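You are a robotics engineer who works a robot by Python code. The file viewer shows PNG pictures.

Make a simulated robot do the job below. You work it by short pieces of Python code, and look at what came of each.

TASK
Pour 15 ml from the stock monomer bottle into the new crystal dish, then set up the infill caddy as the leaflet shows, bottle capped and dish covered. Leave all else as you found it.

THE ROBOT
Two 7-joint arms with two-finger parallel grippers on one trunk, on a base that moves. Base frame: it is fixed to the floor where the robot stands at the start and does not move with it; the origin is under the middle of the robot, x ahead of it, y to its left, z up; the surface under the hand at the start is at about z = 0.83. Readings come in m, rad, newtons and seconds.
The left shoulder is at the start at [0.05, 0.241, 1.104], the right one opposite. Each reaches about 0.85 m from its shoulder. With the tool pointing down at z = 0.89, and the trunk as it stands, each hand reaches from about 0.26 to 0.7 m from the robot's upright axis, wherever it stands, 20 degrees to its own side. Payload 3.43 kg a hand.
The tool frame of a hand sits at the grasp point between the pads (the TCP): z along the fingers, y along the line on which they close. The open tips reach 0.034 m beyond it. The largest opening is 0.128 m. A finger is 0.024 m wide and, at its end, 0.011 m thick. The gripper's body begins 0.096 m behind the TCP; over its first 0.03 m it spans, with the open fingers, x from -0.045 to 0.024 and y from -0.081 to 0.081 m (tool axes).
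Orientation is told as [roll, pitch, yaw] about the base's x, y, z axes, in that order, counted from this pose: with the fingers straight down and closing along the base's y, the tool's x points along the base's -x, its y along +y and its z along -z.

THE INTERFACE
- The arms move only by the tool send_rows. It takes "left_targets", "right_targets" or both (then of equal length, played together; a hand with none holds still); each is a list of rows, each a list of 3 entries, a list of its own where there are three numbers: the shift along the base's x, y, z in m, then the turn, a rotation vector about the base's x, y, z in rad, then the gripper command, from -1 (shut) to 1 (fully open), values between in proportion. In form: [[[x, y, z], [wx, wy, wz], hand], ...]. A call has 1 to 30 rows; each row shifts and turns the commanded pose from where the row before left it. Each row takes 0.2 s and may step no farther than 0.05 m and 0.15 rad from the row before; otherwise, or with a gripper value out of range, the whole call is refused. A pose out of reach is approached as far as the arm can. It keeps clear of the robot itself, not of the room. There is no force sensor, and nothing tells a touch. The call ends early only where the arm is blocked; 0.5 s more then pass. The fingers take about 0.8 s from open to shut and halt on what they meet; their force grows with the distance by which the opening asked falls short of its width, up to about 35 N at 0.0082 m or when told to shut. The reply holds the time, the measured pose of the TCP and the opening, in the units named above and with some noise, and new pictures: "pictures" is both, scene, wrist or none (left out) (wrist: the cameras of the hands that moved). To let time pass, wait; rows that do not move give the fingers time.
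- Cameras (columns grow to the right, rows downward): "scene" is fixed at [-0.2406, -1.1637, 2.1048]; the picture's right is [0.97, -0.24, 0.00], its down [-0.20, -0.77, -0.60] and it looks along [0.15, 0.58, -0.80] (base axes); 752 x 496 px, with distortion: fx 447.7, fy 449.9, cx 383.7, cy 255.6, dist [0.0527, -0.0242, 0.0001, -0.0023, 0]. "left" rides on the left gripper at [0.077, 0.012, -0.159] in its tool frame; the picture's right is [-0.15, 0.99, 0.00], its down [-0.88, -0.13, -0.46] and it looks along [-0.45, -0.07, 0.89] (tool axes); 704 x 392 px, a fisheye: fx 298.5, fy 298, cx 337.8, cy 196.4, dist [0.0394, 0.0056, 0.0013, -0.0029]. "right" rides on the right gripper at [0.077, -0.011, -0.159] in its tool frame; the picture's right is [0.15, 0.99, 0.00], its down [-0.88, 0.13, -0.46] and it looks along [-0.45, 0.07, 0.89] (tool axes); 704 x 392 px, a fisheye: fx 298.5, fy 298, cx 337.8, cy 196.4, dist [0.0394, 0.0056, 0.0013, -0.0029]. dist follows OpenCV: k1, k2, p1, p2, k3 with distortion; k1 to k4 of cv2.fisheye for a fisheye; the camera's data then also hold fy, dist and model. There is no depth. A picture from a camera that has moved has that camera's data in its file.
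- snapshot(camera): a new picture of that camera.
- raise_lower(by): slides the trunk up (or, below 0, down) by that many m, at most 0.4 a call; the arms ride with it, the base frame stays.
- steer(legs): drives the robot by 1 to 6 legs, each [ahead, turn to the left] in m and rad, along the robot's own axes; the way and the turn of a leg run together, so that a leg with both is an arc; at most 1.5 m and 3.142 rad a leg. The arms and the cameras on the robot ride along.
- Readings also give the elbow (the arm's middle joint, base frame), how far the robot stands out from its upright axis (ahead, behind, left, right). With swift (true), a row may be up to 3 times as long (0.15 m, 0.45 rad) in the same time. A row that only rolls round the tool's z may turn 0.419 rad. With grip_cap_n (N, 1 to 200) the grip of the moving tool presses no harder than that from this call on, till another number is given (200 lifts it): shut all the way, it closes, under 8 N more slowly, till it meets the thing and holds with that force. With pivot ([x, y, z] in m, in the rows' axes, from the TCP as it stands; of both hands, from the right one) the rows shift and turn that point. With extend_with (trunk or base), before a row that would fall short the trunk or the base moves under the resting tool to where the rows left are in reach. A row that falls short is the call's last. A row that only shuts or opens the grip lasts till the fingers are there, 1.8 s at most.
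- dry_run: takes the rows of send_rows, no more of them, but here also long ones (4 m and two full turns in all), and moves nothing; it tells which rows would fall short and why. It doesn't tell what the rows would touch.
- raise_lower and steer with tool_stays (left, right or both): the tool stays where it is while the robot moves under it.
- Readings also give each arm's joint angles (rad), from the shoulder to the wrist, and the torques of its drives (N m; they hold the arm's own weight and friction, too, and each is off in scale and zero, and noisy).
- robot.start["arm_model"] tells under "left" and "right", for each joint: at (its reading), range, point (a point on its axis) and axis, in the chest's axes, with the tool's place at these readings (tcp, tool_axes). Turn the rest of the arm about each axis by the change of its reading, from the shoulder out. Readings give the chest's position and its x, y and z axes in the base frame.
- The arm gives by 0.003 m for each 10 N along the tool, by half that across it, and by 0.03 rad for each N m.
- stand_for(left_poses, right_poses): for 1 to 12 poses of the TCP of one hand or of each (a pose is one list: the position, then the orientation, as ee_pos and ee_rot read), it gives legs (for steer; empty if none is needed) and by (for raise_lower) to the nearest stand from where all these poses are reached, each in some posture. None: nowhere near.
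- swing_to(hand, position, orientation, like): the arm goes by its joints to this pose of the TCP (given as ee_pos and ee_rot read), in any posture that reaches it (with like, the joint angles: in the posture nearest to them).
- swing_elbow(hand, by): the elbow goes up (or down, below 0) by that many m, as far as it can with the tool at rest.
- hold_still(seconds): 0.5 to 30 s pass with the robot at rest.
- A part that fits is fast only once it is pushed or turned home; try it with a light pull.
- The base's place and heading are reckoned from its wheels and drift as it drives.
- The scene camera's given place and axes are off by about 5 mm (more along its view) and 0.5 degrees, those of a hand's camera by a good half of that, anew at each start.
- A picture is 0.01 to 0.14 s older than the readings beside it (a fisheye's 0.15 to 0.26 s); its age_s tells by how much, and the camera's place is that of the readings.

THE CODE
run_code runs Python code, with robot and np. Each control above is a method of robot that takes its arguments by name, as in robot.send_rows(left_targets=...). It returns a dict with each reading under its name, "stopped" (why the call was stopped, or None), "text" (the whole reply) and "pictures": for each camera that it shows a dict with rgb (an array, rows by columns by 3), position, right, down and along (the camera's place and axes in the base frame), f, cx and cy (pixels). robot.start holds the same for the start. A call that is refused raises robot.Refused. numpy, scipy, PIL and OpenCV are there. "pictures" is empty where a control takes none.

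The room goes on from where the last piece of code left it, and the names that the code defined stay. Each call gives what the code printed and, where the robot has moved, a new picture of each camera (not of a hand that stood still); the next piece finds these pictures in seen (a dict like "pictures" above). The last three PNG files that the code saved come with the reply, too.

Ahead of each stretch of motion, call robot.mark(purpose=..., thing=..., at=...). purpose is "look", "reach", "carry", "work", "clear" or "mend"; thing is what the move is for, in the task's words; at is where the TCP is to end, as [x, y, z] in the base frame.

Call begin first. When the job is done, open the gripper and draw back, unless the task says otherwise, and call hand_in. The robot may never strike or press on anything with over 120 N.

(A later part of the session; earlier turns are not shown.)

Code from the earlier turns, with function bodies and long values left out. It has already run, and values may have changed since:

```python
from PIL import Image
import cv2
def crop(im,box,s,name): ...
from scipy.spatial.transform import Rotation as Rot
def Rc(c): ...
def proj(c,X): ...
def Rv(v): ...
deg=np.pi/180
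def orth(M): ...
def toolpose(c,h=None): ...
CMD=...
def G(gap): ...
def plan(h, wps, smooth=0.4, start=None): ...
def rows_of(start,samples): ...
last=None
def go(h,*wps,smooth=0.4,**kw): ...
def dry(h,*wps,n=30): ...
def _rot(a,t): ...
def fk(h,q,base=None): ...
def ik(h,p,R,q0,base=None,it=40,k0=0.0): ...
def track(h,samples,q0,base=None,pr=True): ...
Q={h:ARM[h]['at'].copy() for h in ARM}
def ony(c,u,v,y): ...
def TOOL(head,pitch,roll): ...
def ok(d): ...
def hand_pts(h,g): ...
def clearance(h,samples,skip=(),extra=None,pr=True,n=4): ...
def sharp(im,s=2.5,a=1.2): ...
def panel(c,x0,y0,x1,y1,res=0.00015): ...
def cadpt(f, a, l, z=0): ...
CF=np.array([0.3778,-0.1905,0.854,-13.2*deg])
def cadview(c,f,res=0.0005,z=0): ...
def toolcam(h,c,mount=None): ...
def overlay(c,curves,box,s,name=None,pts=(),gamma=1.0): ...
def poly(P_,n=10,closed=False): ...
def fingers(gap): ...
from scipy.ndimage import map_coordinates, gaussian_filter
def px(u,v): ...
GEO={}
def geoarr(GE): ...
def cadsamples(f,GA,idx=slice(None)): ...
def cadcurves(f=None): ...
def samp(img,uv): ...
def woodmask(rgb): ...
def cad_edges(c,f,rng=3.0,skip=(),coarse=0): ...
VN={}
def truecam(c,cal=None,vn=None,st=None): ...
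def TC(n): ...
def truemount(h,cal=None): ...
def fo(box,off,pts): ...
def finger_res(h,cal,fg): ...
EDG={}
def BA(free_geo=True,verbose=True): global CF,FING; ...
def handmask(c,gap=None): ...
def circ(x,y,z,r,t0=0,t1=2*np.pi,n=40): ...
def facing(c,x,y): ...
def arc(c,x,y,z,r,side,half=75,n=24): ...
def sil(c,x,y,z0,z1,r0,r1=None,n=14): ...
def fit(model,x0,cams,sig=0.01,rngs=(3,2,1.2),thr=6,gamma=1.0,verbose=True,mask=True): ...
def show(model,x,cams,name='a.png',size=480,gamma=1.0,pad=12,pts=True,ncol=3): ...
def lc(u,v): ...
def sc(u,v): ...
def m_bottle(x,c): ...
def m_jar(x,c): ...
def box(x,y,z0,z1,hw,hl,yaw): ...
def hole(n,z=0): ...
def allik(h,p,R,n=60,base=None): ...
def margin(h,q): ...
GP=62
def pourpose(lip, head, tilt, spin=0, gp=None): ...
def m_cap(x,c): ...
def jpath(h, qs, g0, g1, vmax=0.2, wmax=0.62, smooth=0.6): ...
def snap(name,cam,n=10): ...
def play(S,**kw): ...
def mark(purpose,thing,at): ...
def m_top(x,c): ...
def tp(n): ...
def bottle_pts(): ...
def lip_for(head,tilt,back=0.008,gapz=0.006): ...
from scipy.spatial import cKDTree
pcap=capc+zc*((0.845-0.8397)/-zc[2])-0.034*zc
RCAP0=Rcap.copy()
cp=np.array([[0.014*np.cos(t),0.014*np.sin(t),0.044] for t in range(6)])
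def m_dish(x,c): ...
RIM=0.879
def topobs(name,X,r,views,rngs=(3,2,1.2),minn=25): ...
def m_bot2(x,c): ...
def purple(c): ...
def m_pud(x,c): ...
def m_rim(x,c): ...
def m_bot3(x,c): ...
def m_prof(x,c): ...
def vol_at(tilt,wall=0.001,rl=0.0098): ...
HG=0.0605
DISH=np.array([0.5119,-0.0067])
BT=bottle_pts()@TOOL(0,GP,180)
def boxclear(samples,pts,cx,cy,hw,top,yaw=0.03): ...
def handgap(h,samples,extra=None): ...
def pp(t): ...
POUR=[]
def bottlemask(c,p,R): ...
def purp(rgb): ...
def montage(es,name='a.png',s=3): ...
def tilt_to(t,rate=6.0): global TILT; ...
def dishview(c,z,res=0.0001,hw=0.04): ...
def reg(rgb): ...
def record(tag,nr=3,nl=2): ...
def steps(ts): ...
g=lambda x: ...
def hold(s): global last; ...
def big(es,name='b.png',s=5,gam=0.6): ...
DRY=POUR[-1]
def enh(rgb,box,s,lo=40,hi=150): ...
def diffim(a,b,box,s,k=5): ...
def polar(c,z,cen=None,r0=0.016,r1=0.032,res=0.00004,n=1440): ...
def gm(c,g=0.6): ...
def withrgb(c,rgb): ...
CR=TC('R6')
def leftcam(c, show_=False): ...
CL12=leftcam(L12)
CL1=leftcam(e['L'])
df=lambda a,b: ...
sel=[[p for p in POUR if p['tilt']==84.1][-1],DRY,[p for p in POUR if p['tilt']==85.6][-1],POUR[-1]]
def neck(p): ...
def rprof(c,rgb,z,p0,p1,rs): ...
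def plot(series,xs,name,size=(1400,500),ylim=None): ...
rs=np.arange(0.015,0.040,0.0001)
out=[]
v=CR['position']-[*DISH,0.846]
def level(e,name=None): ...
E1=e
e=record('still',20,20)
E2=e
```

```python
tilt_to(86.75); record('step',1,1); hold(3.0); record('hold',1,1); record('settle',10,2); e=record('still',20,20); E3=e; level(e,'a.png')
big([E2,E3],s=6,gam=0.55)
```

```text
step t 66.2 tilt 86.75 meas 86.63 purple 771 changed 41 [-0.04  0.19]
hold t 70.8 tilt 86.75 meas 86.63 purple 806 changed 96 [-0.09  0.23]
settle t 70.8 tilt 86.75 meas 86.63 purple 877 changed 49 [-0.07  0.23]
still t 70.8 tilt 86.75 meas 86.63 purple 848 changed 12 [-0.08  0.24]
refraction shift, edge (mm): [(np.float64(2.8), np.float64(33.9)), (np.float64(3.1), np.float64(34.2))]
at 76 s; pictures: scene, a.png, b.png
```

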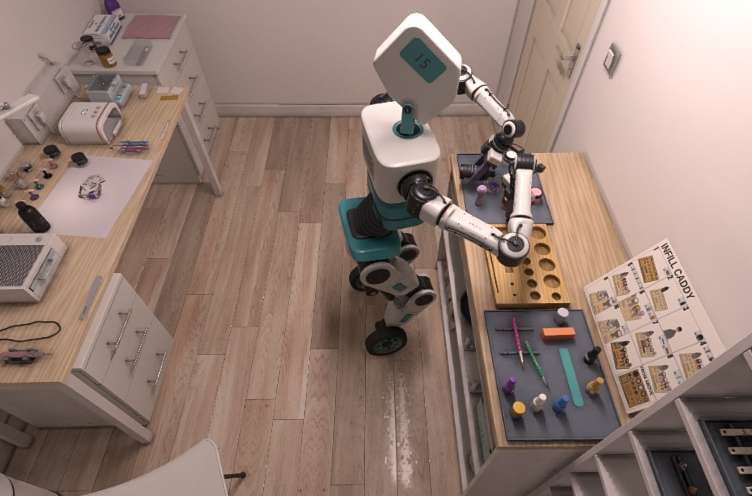

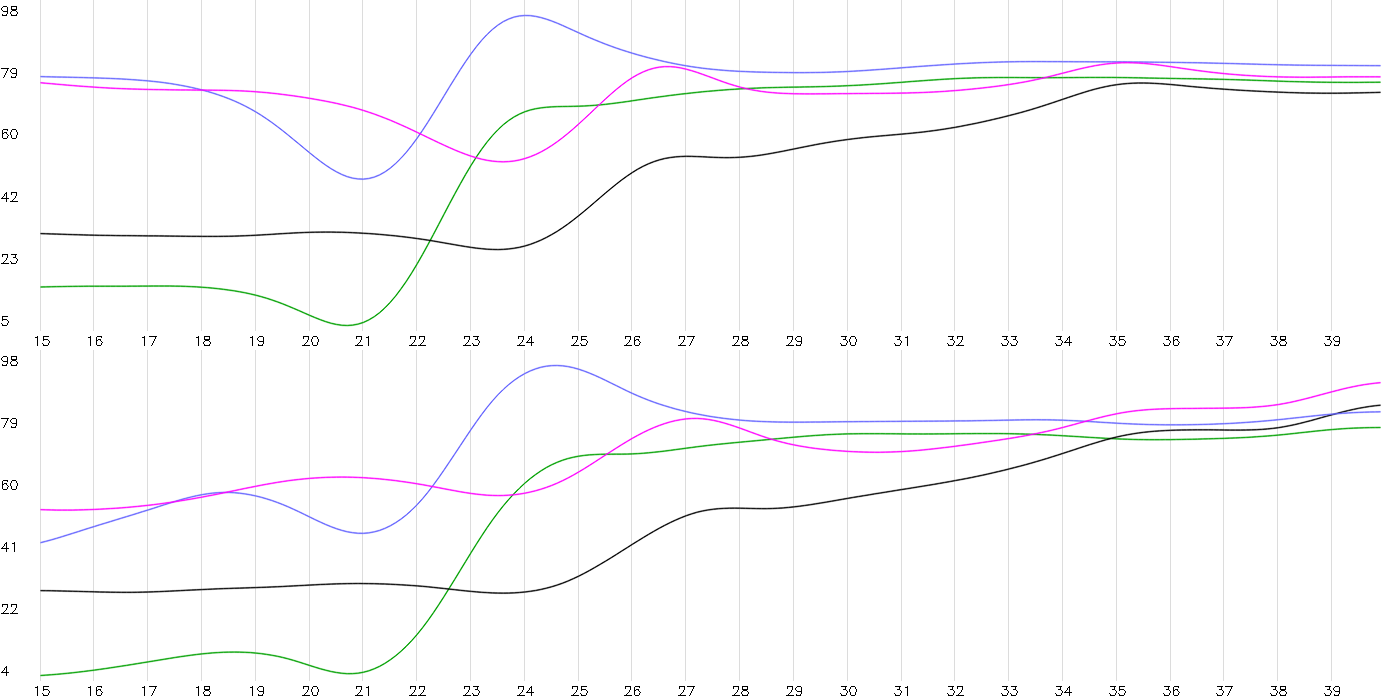

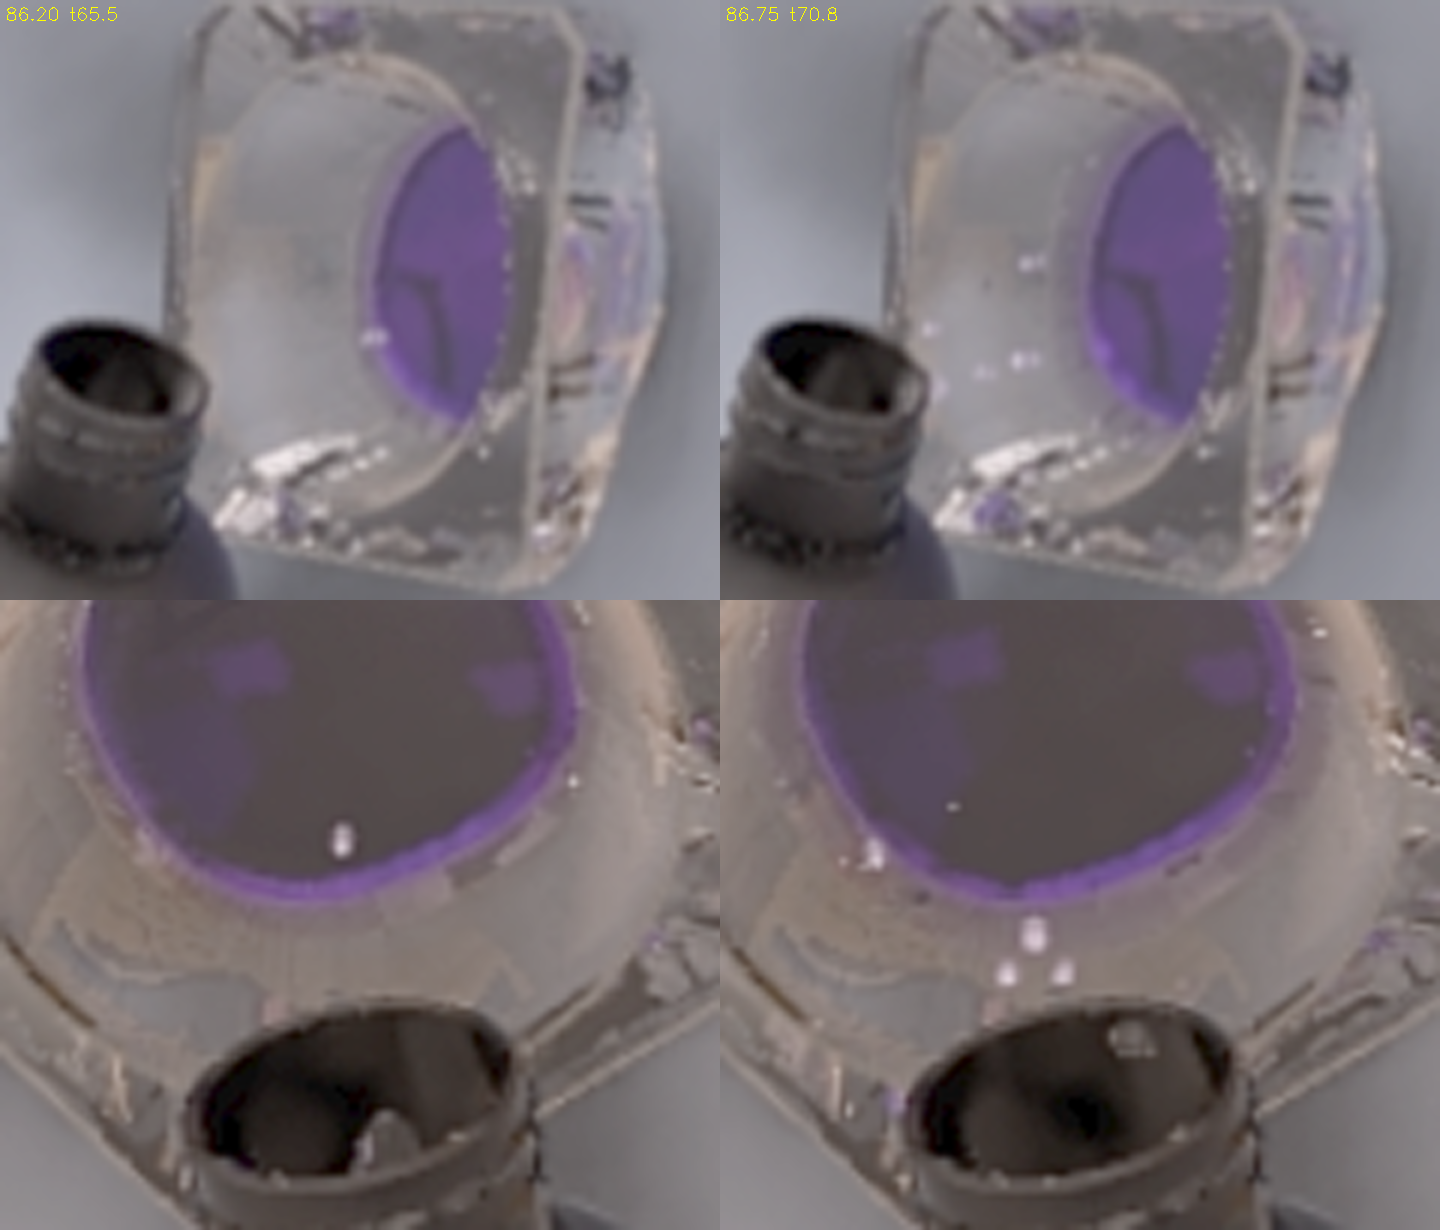

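```python
tilt_to(71,rate=12); record('back',2,2); e=record('still',24,24); E4=e; level(e,'a.png')
CL4=leftcam(e['L'])
Image.fromarray(np.vstack([polar(gm(CL12),0.8463),polar(gm(CL4),0.855)])).save('c.png')
Image.fromarray(np.hstack([enh(e['L']['rgb'],(250,0,375,90),7,10,130),diffim(e['R']['rgb'],R12['rgb'],(65,30,155,120),7,4)])).save('b.png')
```

```text
back t 78.3 tilt 71.00 meas 70.99 purple 840 changed 810 [0.09 0.25]
still t 78.3 tilt 71.00 meas 70.99 purple 841 changed 0 [0.1  0.25]
refraction shift, edge (mm): [(np.float64(0.3), np.float64(34.3)), (np.float64(-0.3), np.float64(32.1))]
fit [ 0.5118 -0.0062  0.0303] +- [0.1 0.1 0. ] n [79] med px 0.25
at 78 s; pictures: scene, left, a.png, c.png, b.png
```

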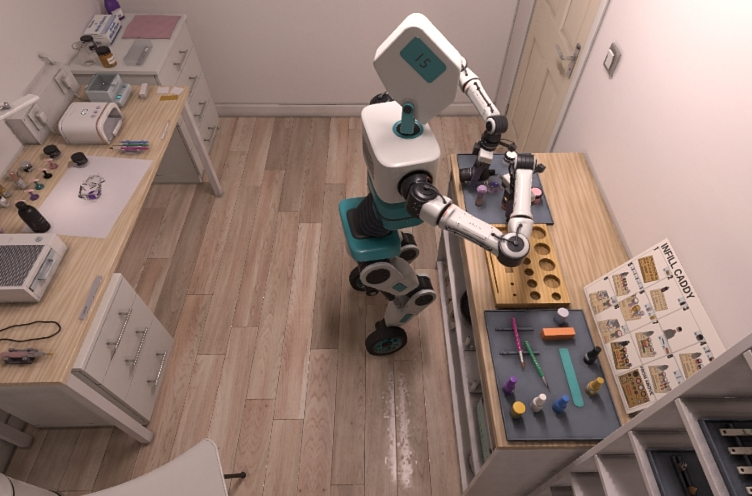

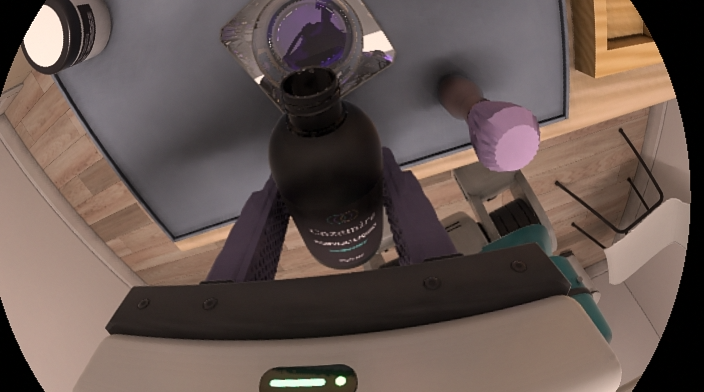

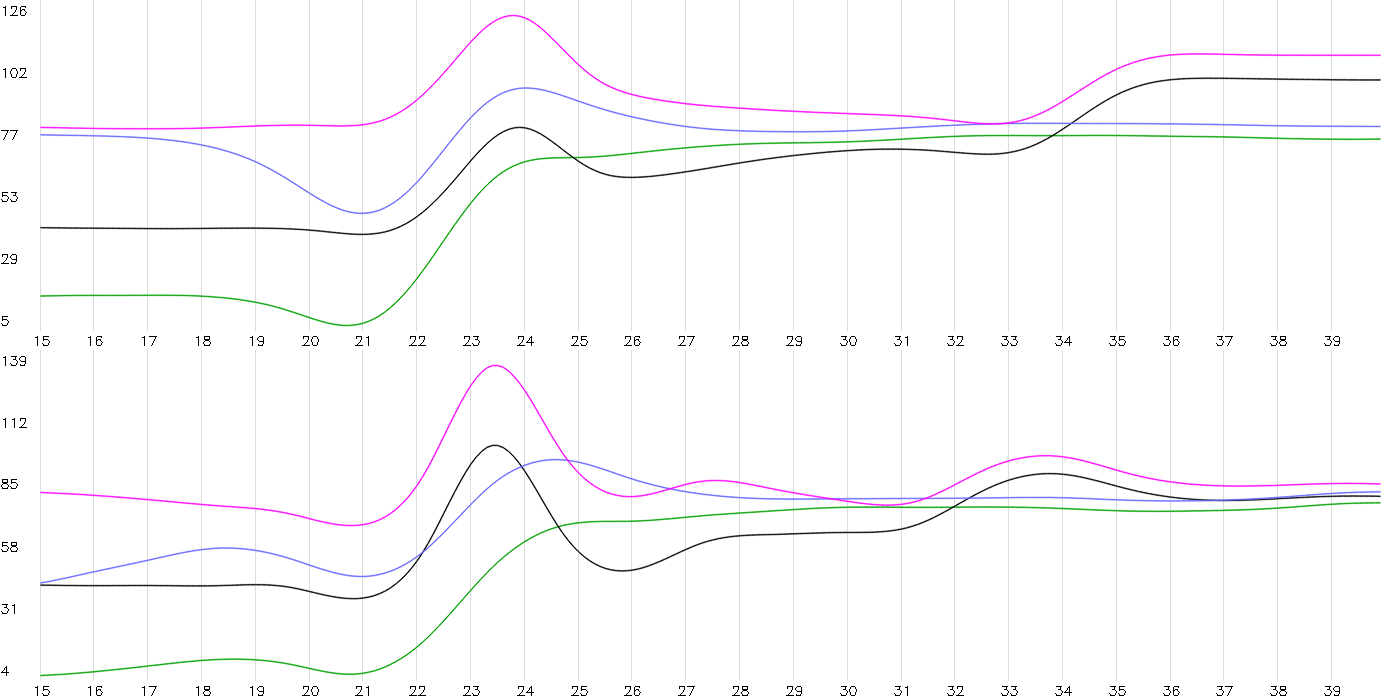

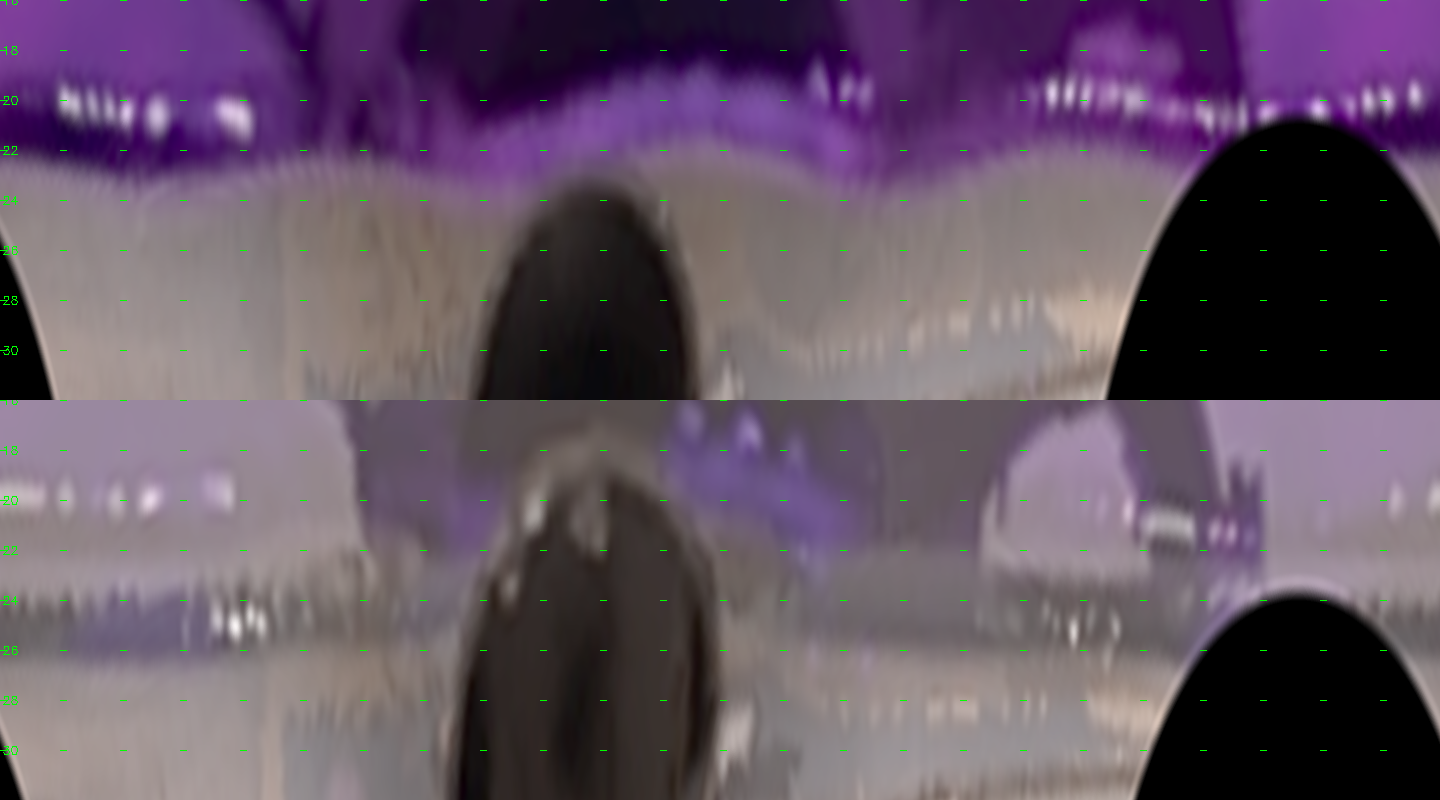

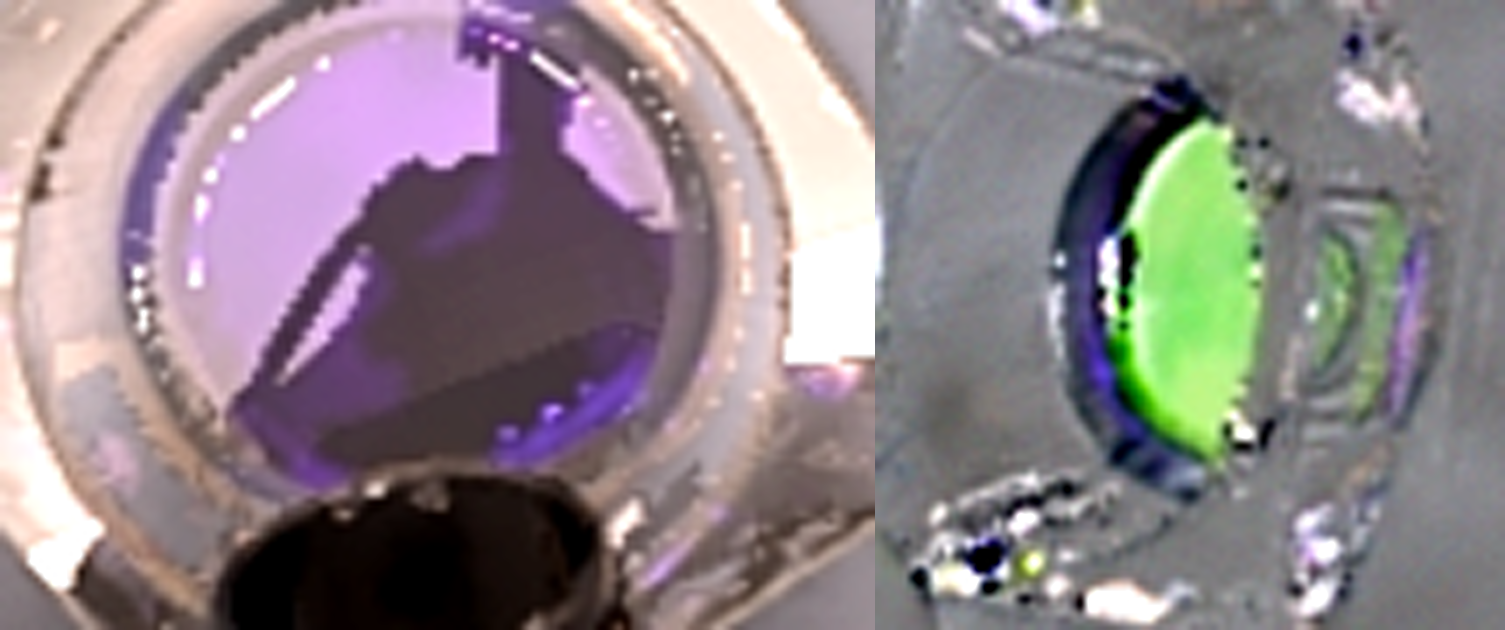

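```python
FLOOR={}
cams=[TC(n) for n in('R1','R6','R2')]
for n in ['H1','H2','H4','H5','s1','s2','s7']:
    hx,hy,hz=hole(n); r_=GEO[n][2]
    cs=[c for c in cams if 10<proj(c,hole(n))[0][1]<260]
    x=fit(lambda x,c:[arc(c,hx,hy,x[0],r_,'far',35,14)],[0.840],cs,rngs=(4,2,1.2),thr=3,verbose=False); FLOOR[n]=x[0]; print(n,round(hz-x[0],4),[len(e_[0]) for e_ in fit.E])
overlay(TC('R6'),[circ(*hole(n)[:2],FLOOR[n],GEO[n][2]) for n in FLOOR],(355,25,640,300),4,'a.png');
```

```text
H1 0.0192 [14, 14]
H2 0.0196 [10, 14]
H4 0.0194 [10, 14, 14]
H5 0.0191 [9, 11, 14]
s1 0.0192 [14, 14]
s2 0.0196 [14, 14]
s7 0.019 [14, 14]
at 78 s; pictures: a.png
```

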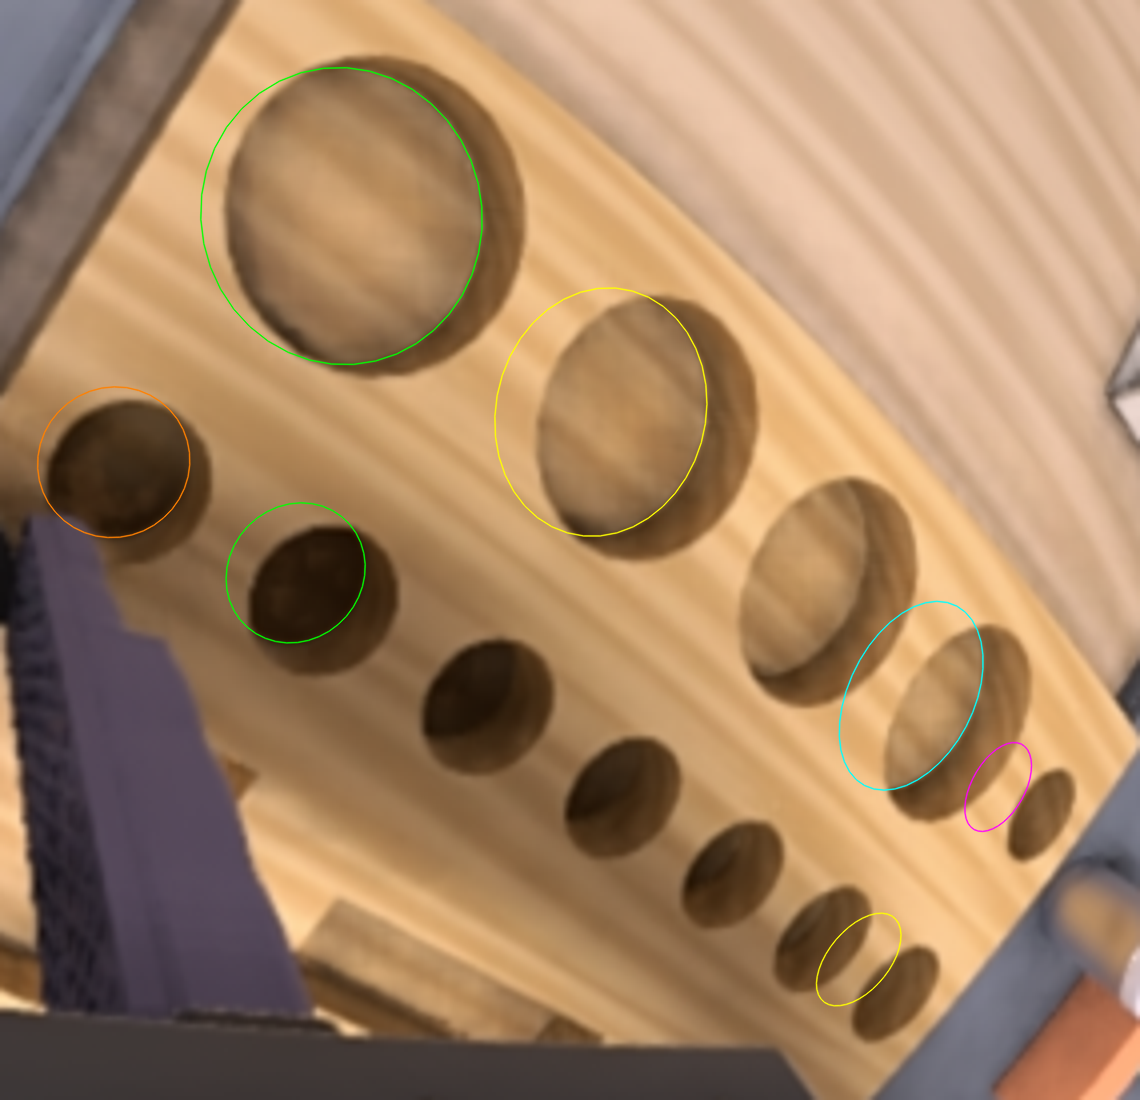

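```python
def arm_pts(h,q):
    p,R,pts,ax=fk(h,q); return np.vstack([np.linspace(pts[1],pts[3],8),np.linspace(pts[3],pts[5],8)])
def pairgap(SL,SR,eL=None,eR=None):
    n=max(len(SL),len(SR)); SL=SL+[SL[-1]]*(n-len(SL)); SR=SR+[SR[-1]]*(n-len(SR)); q={h:Q[h].copy() for h in Q}; best=(9,0); ba=(9,0)
    for k in range(n):
        W={};A={}
        for h,S_,ex in(('left',SL,eL),('right',SR,eR)):
            p,R,g=S_[k]; q[h],_=ik(h,p,R,q[h],k0=0.15); Pt=hand_pts(h,g if g>-1 else G(last[h+'_finger_gap'])); Pt=Pt if ex is None else np.vstack([Pt,ex]); W[h]=Pt@R.T+p; A[h]=arm_pts(h,q[h])
        best=min(best,(cKDTree(W['left']).query(W['right'])[0].min(),k))
        ba=min(ba,(min(cKDTree(A['left']).query(W['right'])[0].min()-0.05,cKDTree(W['left']).query(A['right'])[0].min()-0.05,cKDTree(A['left']).query(A['right'])[0].min()-0.1),k))
    print('hand-hand %.3f@%d arm %.3f@%d'%(*best,*ba)); return min(best[0],ba[0])
def dry2(S):
    n=max(len(s) for s in S.values()); S={h:s+[s[-1]]*(n-len(s)) for h,s in S.items()}; ii=np.linspace(0,n-1,min(n,30)).round().astype(int)
    r=robot.dry_run(**{h+'_targets':rows_of(CMD[h],[s[i] for i in ii]) for h,s in S.items()}); print(n,r['text']); return r
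H1=hole('H1'); Rb1=TOOL(-30,GP,180); phov=np.array([H1[0],H1[1],H1[2]+0.015+HG])
wl=[dict(p=[0.455,0.02,0.955],R=pourpose([0,0,0],-25,45)[1],w=0.45),dict(p=[0.53,-0.08,0.985],R=pourpose([0,0,0],-27,15)[1],w=0.45,v=0.12),dict(p=[H1[0],H1[1]+0.02,0.975],R=Rb1,v=0.15),dict(p=phov,v=0.08)]
wr=[dict(p=[0.53,-0.33,0.95],R=TOOL(45,12,180)),dict(p=[0.555,-0.405,0.945],R=TOOL(100,18,180))]
SL=plan('left',wl,0.6); SR=plan('right',wr,0.6)
clearance('left',SL,extra=BT); print(boxclear(SL,BT,*DISH,0.036,RIM)); clearance('right',SR,extra=cp); track('left',SL,Q['left']); track('right',SR,Q['right']); pairgap(SL,SR,BT); dry2({'left':SL,'right':SR});
```

```text
left clear: dish 0.008@0, dust 0.025@9, desk 0.027@0, ojar 0.029@11
0.00962727378026852
right clear: desk 0.041@0, ojar 0.068@0, dust 0.097@0, pjar 0.142@0
left err 0.0000 margin 0.08 minelbz 1.10 q [ 1.56 -0.32 -1.75  1.39  0.48 -1.15 -1.59] elbow [0.41 0.13 1.1 ]
right err 0.0000 margin 0.25 minelbz 1.08 q [ 1.63  1.12 -1.44  1.3  -1.28  1.74 -1.5 ] elbow [ 0.27 -0.51  1.11]
hand-hand 0.054@22 arm 0.122@0
23 every row is in reach
at 78 s; pictures: scene
```

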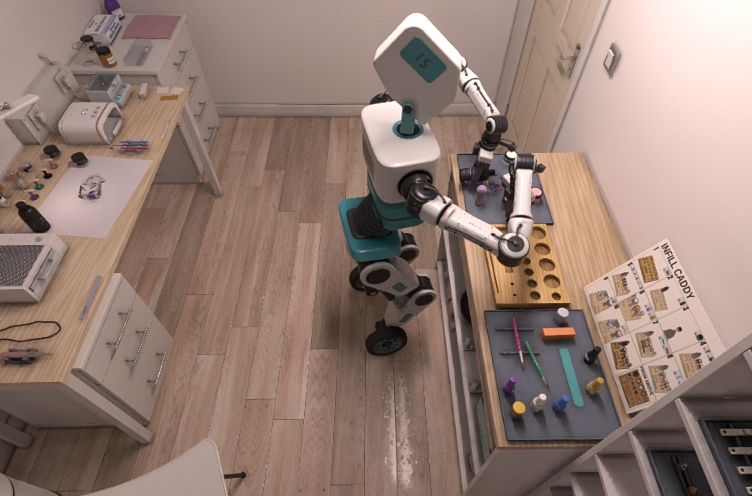

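```python
Rb1=TOOL(-35,GP,180); wl[2]['R']=Rb1
SL=plan('left',wl,0.6); s2=plan('left',[dict(p=phov-[0,0,0.036])],start=SL[-1])
clearance('left',SL[6:]+s2); track('left',SL+s2,Q['left']); g_=pairgap(SL+s2,SR,BT)
if g_>0.03 and ok(dry2({'left':SL+s2,'right':SR})):
    mark('carry','stock monomer bottle',phov-[0,0,0.035]); play({'left':SL,'right':SR})
    snap('L13','left');snap('R13','right'); crop(L13,(0,0,704,392),2,'a.png'); crop(R13,(0,0,704,392),2,'b.png')
```

```text
left clear: ojar 0.018@19, desk 0.038@19, dish 0.041@0, dust 0.054@19
left err 0.0000 margin 0.14 minelbz 1.06 q [ 1.44 -0.26 -1.76  1.4   0.37 -1.05 -1.65] elbow [0.41 0.14 1.06]
hand-hand 0.052@23 arm 0.122@0
26 every row is in reach
left t 83.4 pos [ 0.5675 -0.2746  0.9338] err [-1.7464 -0.1311  0.6341] roterr [-0.0019  0.0014 -0.0031] gap 0.0559 q [ 1.72 -0.3  -1.9   1.44  0.56 -0.98 -1.46] elb [0.41 0.13 1.14]
right t 83.4 pos [ 0.5557 -0.4044  0.9459] err [0.7 0.6 0.9] roterr [-0.0025  0.0015 -0.0041] gap 0.0284 q [ 1.38  1.08 -1.07  1.31 -1.43  1.85 -1.47] elb [ 0.28 -0.51  1.09]
at 83 s; pictures: scene, right, left, a.png, b.png
```

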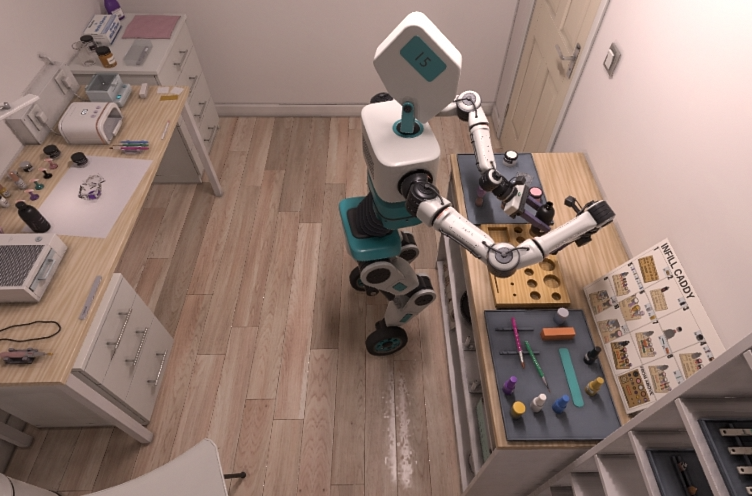

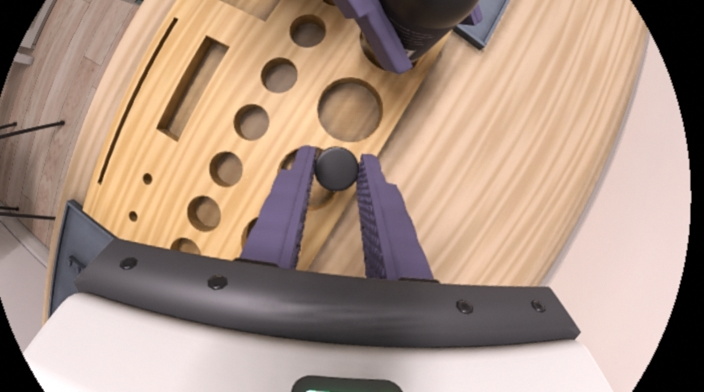

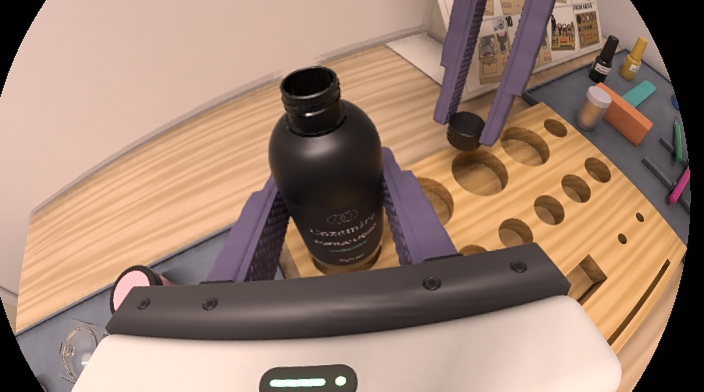

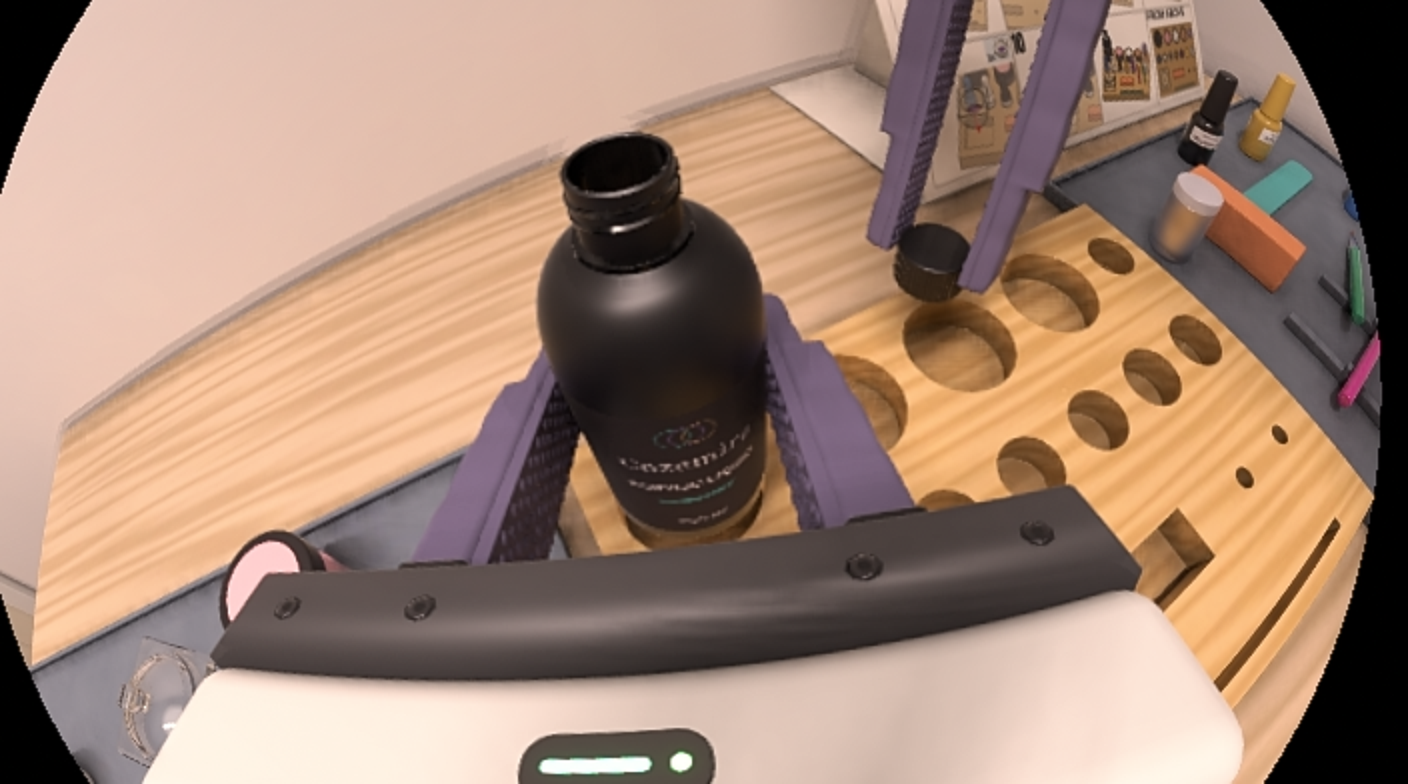

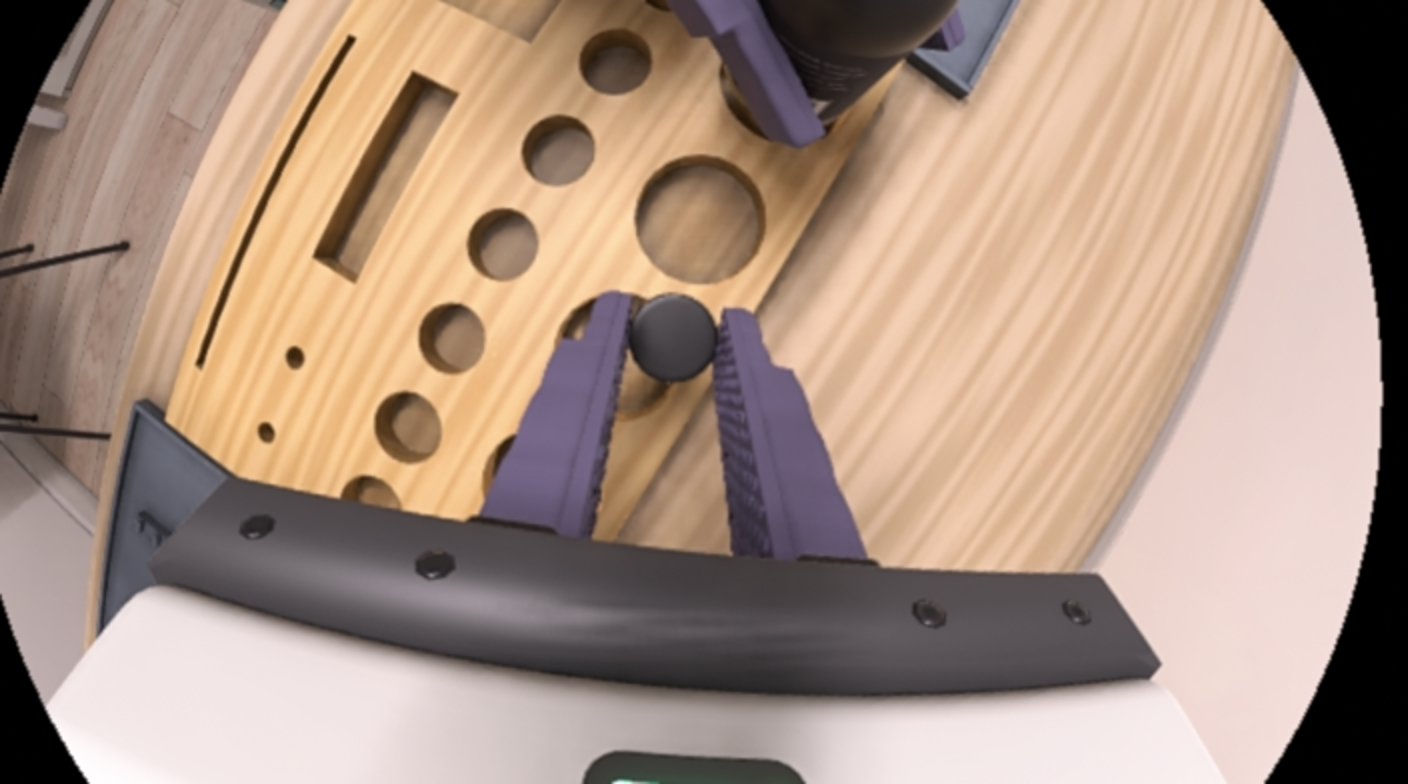

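```python
def addview(n,skip=(),coarse=0.004,verbose=1):
    EDG[n]=cad_edges(TC(n),CF,2.0,coarse=coarse,skip=skip); BA(verbose=False); EDG[n]=cad_edges(TC(n),CF,1.3,skip=skip); BA(verbose=verbose); print(n,len(EDG[n][0]),'vn',(VN[n]*1000).round(1))
addview('L13',verbose=0); addview('R13')
def framed(fn):
    # x = [x,y,z,tx,ty,...]; fn(rest, cam in the thing's frame) -> curves
    def model(x,c):
        R=Rv([x[3],x[4],0]); o=np.array(x[:3]); cc={'position':R.T@(c['position']-o),'cam':c['cam'],'src':c}
        return [X@R.T+o for X in fn(x[5:],cc)]
    return model
@framed
def m_botT(x,c):
    out=sil(c,0,0,0.008,0.04 if c['cam']=='left' else 0.04,0.0285)+[arc(c,0,0,0.0015,0.0272,'near',55)]
    if c['cam']=='left': out+=[circ(0,0,x[0],x[1])]+sil(c,0,0,0.078,0.09,0.0285,n=6)
    return out
cams=[TC('L13'),TC('R13')]
xb=fit(m_botT,[H1[0],H1[1],0.873,0,0,0.137,0.0105],cams,sig=[.005,.005,.003,.02,.02,.001,.001],gamma=0.6); show(m_botT,xb,cams,'a.png',size=750,gamma=0.55)
print('hole',hole('H1'),'offset mm',(xb[:2]-hole('H1')[:2])*1000)
```

```text
L13 128 vn [-0.6 -0.1 -0.1 -0.   0.1 -0.6]
med res {'L0': 0.16, 'R0': 0.18, 'R1': 0.16, 'R2': 0.22, 'L3': 0.15, 'S3': 0.2, 'R6': 0.17, 'L8': 0.14, 'L9': 0.16, 'L13': 0.2, 'R13': 0.15, 'fingleft': 0.19, 'fingright': 0.34, 'pt': 0.23}
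left [ 2.9 -1.  -0.4 -5.   0.7  2.9] +- [0.3 0.4 0.8 1.1 0.9 1.1]
right [ 1.9  2.1  6.5  0.4 -4.8 -0. ] +- [0.3 0.4 0.8 1.3 1.1 1.1]
scene [ 0.7 -2.  -4.1  6.   3.8  1.2] +- [4.4 4.3 4.5 2.5 2.9 2.8]
CF [ 0.3789 -0.1849  0.8588 -0.234 ] -13.407860065202094 fing [ 1.1962 -0.1367 -1.5812] stand {0: array([ 2.3, -0.6, -2.3])}
R13 200 vn [ 0.7 -1.1  0.3 -0.9  0.3 -1.5]
fit [ 0.5667 -0.2743  0.8799  0.0069  0.0117  0.1293  0.0109] +- [0.2 0.2 0.6 3.8 6.9 0.9 0.1] n [81, 27] med px 0.36
hole [ 0.5688 -0.2739  0.8588] offset mm [-2.1192 -0.4214]
at 83 s; pictures: a.png
```

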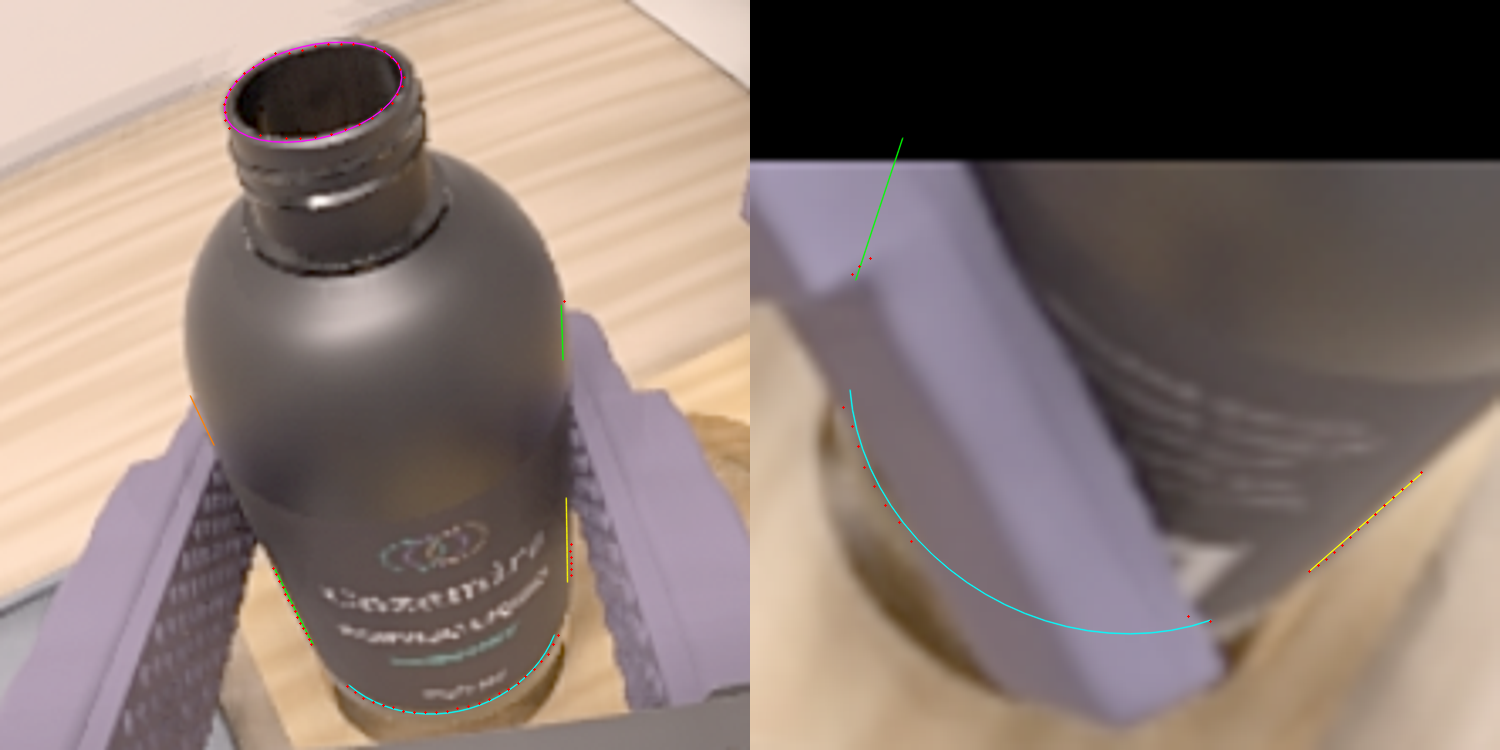

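```python
p1=CMD['left'][0]+[0.002,0.0004,-0.006]; p2=np.array([p1[0],p1[1],0.8978])
go('left',dict(p=p1,v=0.025),dict(p=p2,v=0.035),smooth=0.3); print(last['left_joint torques'])
snap('L14','left');snap('R14','right'); addview('L14',verbose=0); addview('R14',verbose=0)
@framed
def m_mouth(x,c): return [circ(0,0,0,x[0])]
xm=fit(m_mouth,[0.5688,-0.2739,0.975,0,0,0.0109],[TC('L14')],sig=[.003,.003,.003,.005,.005,.0002],gamma=0.6)
crop(L14,(200,40,500,290),4,'a.png'); crop(R14,(280,0,520,150),5,'b.png')
```

```text
left t 85.2 pos [ 0.5687 -0.2741  0.8972] err [-2.5464 -0.0311 -0.6   ] roterr [-0.0017  0.0025 -0.004 ] gap 0.0559 q [ 1.6  -0.3  -1.92  1.4   0.46 -0.98 -1.47] elb [0.41 0.13 1.11]
[13.14, 0.18, 6.27, -1.27, -0.85, -0.07, 0.06]
L14 145 vn [ 0.4 -0.5  0.7 -0.9  0.5  0.8]
R14 194 vn [ 0.8 -0.8 -0.2 -0.7 -0.1 -0.9]
fit [ 0.5675 -0.2739  0.9755 -0.0001  0.0265  0.011 ] +- [ 1.7  0.9  1.2  4.8 12.2  0.2] n [32] med px 0.23
at 85 s; pictures: scene, left, a.png, b.png
```

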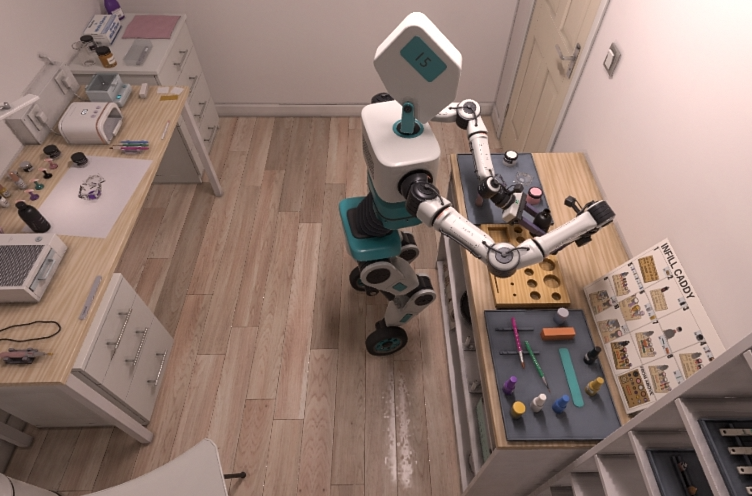

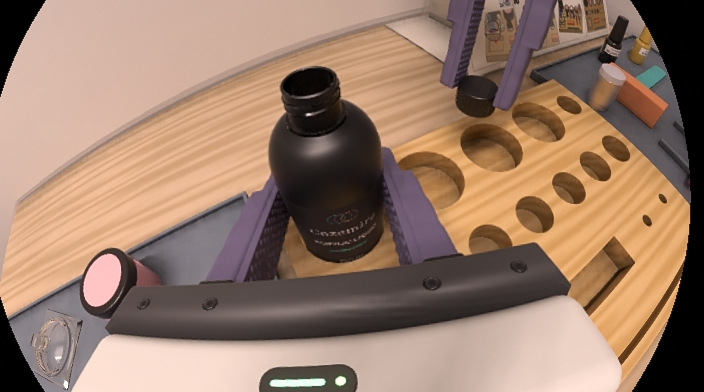

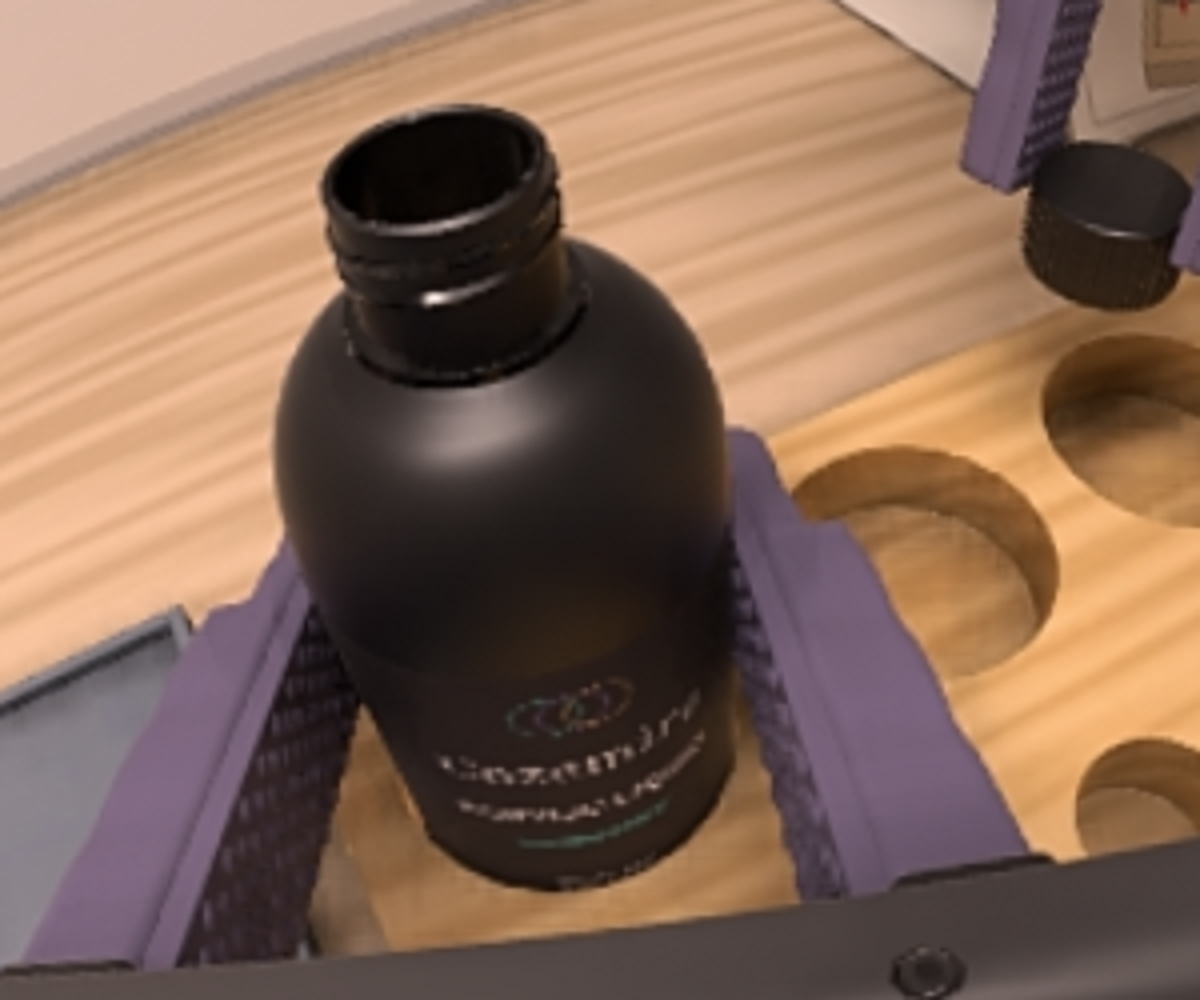

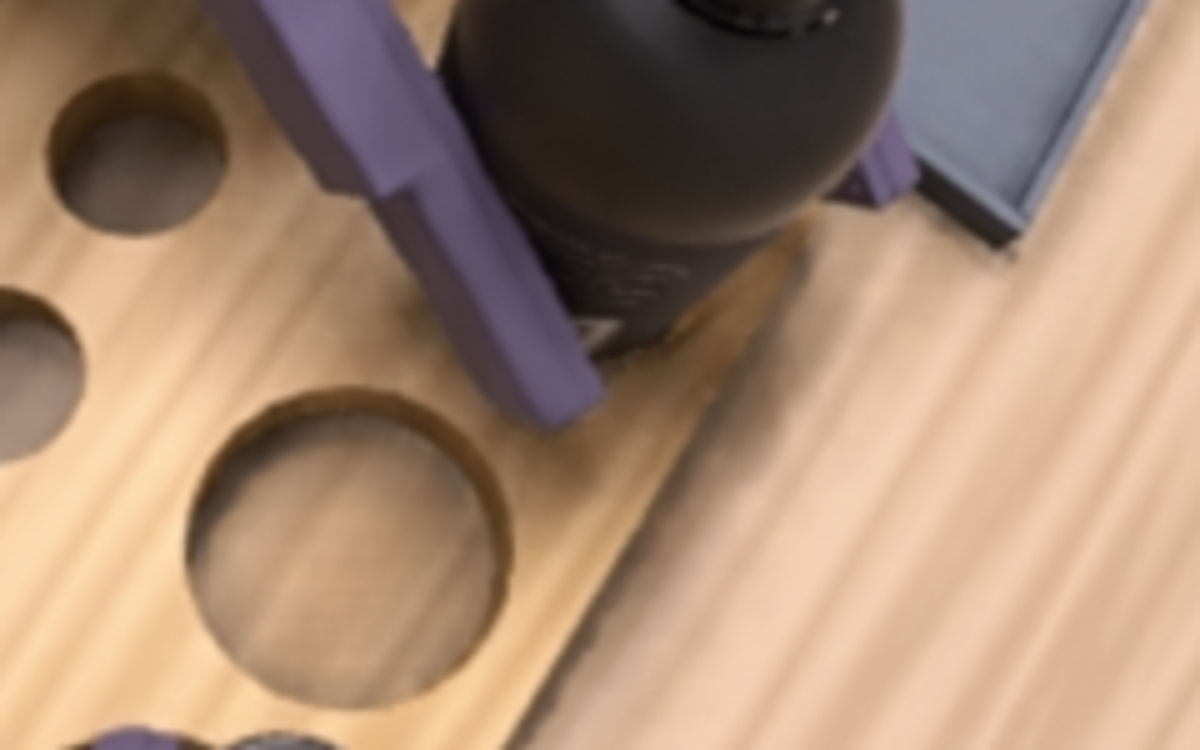

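```python
def truetool(n):
    c=TC(n); t,M=truemount(c['cam']); R=orth(Rc(c))@M.T; return c['position']-R@t,R
@framed
def m_capT(x,c):  # origin at the top's centre
    out=[circ(0,0,0,x[0]-0.0004)]
    if c['cam']=='left': out+=[arc(c,0,0,-x[1],x[0],'near',80)]
    return out
pR,RR=truetool('R14'); g0=pR+RR@(RCAP0.T@(np.array([0.764,-0.0798,0.849])-pcap)); print(g0)
cams=[TC('L14'),TC('L13'),TC('R14')]
xk=fit(m_capT,[*g0,0,0,0.0143,0.017],cams,sig=[.004,.004,.004,.05,.05,.001,.004],rngs=(4,3,2,1.2),gamma=0.6,mask=False); show(m_capT,xk,cams,'a.png',gamma=0.55)
CAPT=RR.T@(xk[:3]-pR); print(CAPT, pR-CMD['right'][0], Rot.from_matrix(RR@CMD['right'][1].T).as_rotvec())
```

```text
[ 0.553  -0.3952  0.9209]
fit [ 0.5527 -0.3949  0.9191 -0.0225  0.0216  0.0149  0.0155] +- [ 0.1  0.1  0.1 10.1 10.7  0.1  0.2] n [54, 57, 39] med px 0.23
[ 0.0009 -0.0002  0.0265] [-0.0005  0.0012 -0.001 ] [-0.0033  0.0018 -0.0066]
at 85 s; pictures: a.png
```

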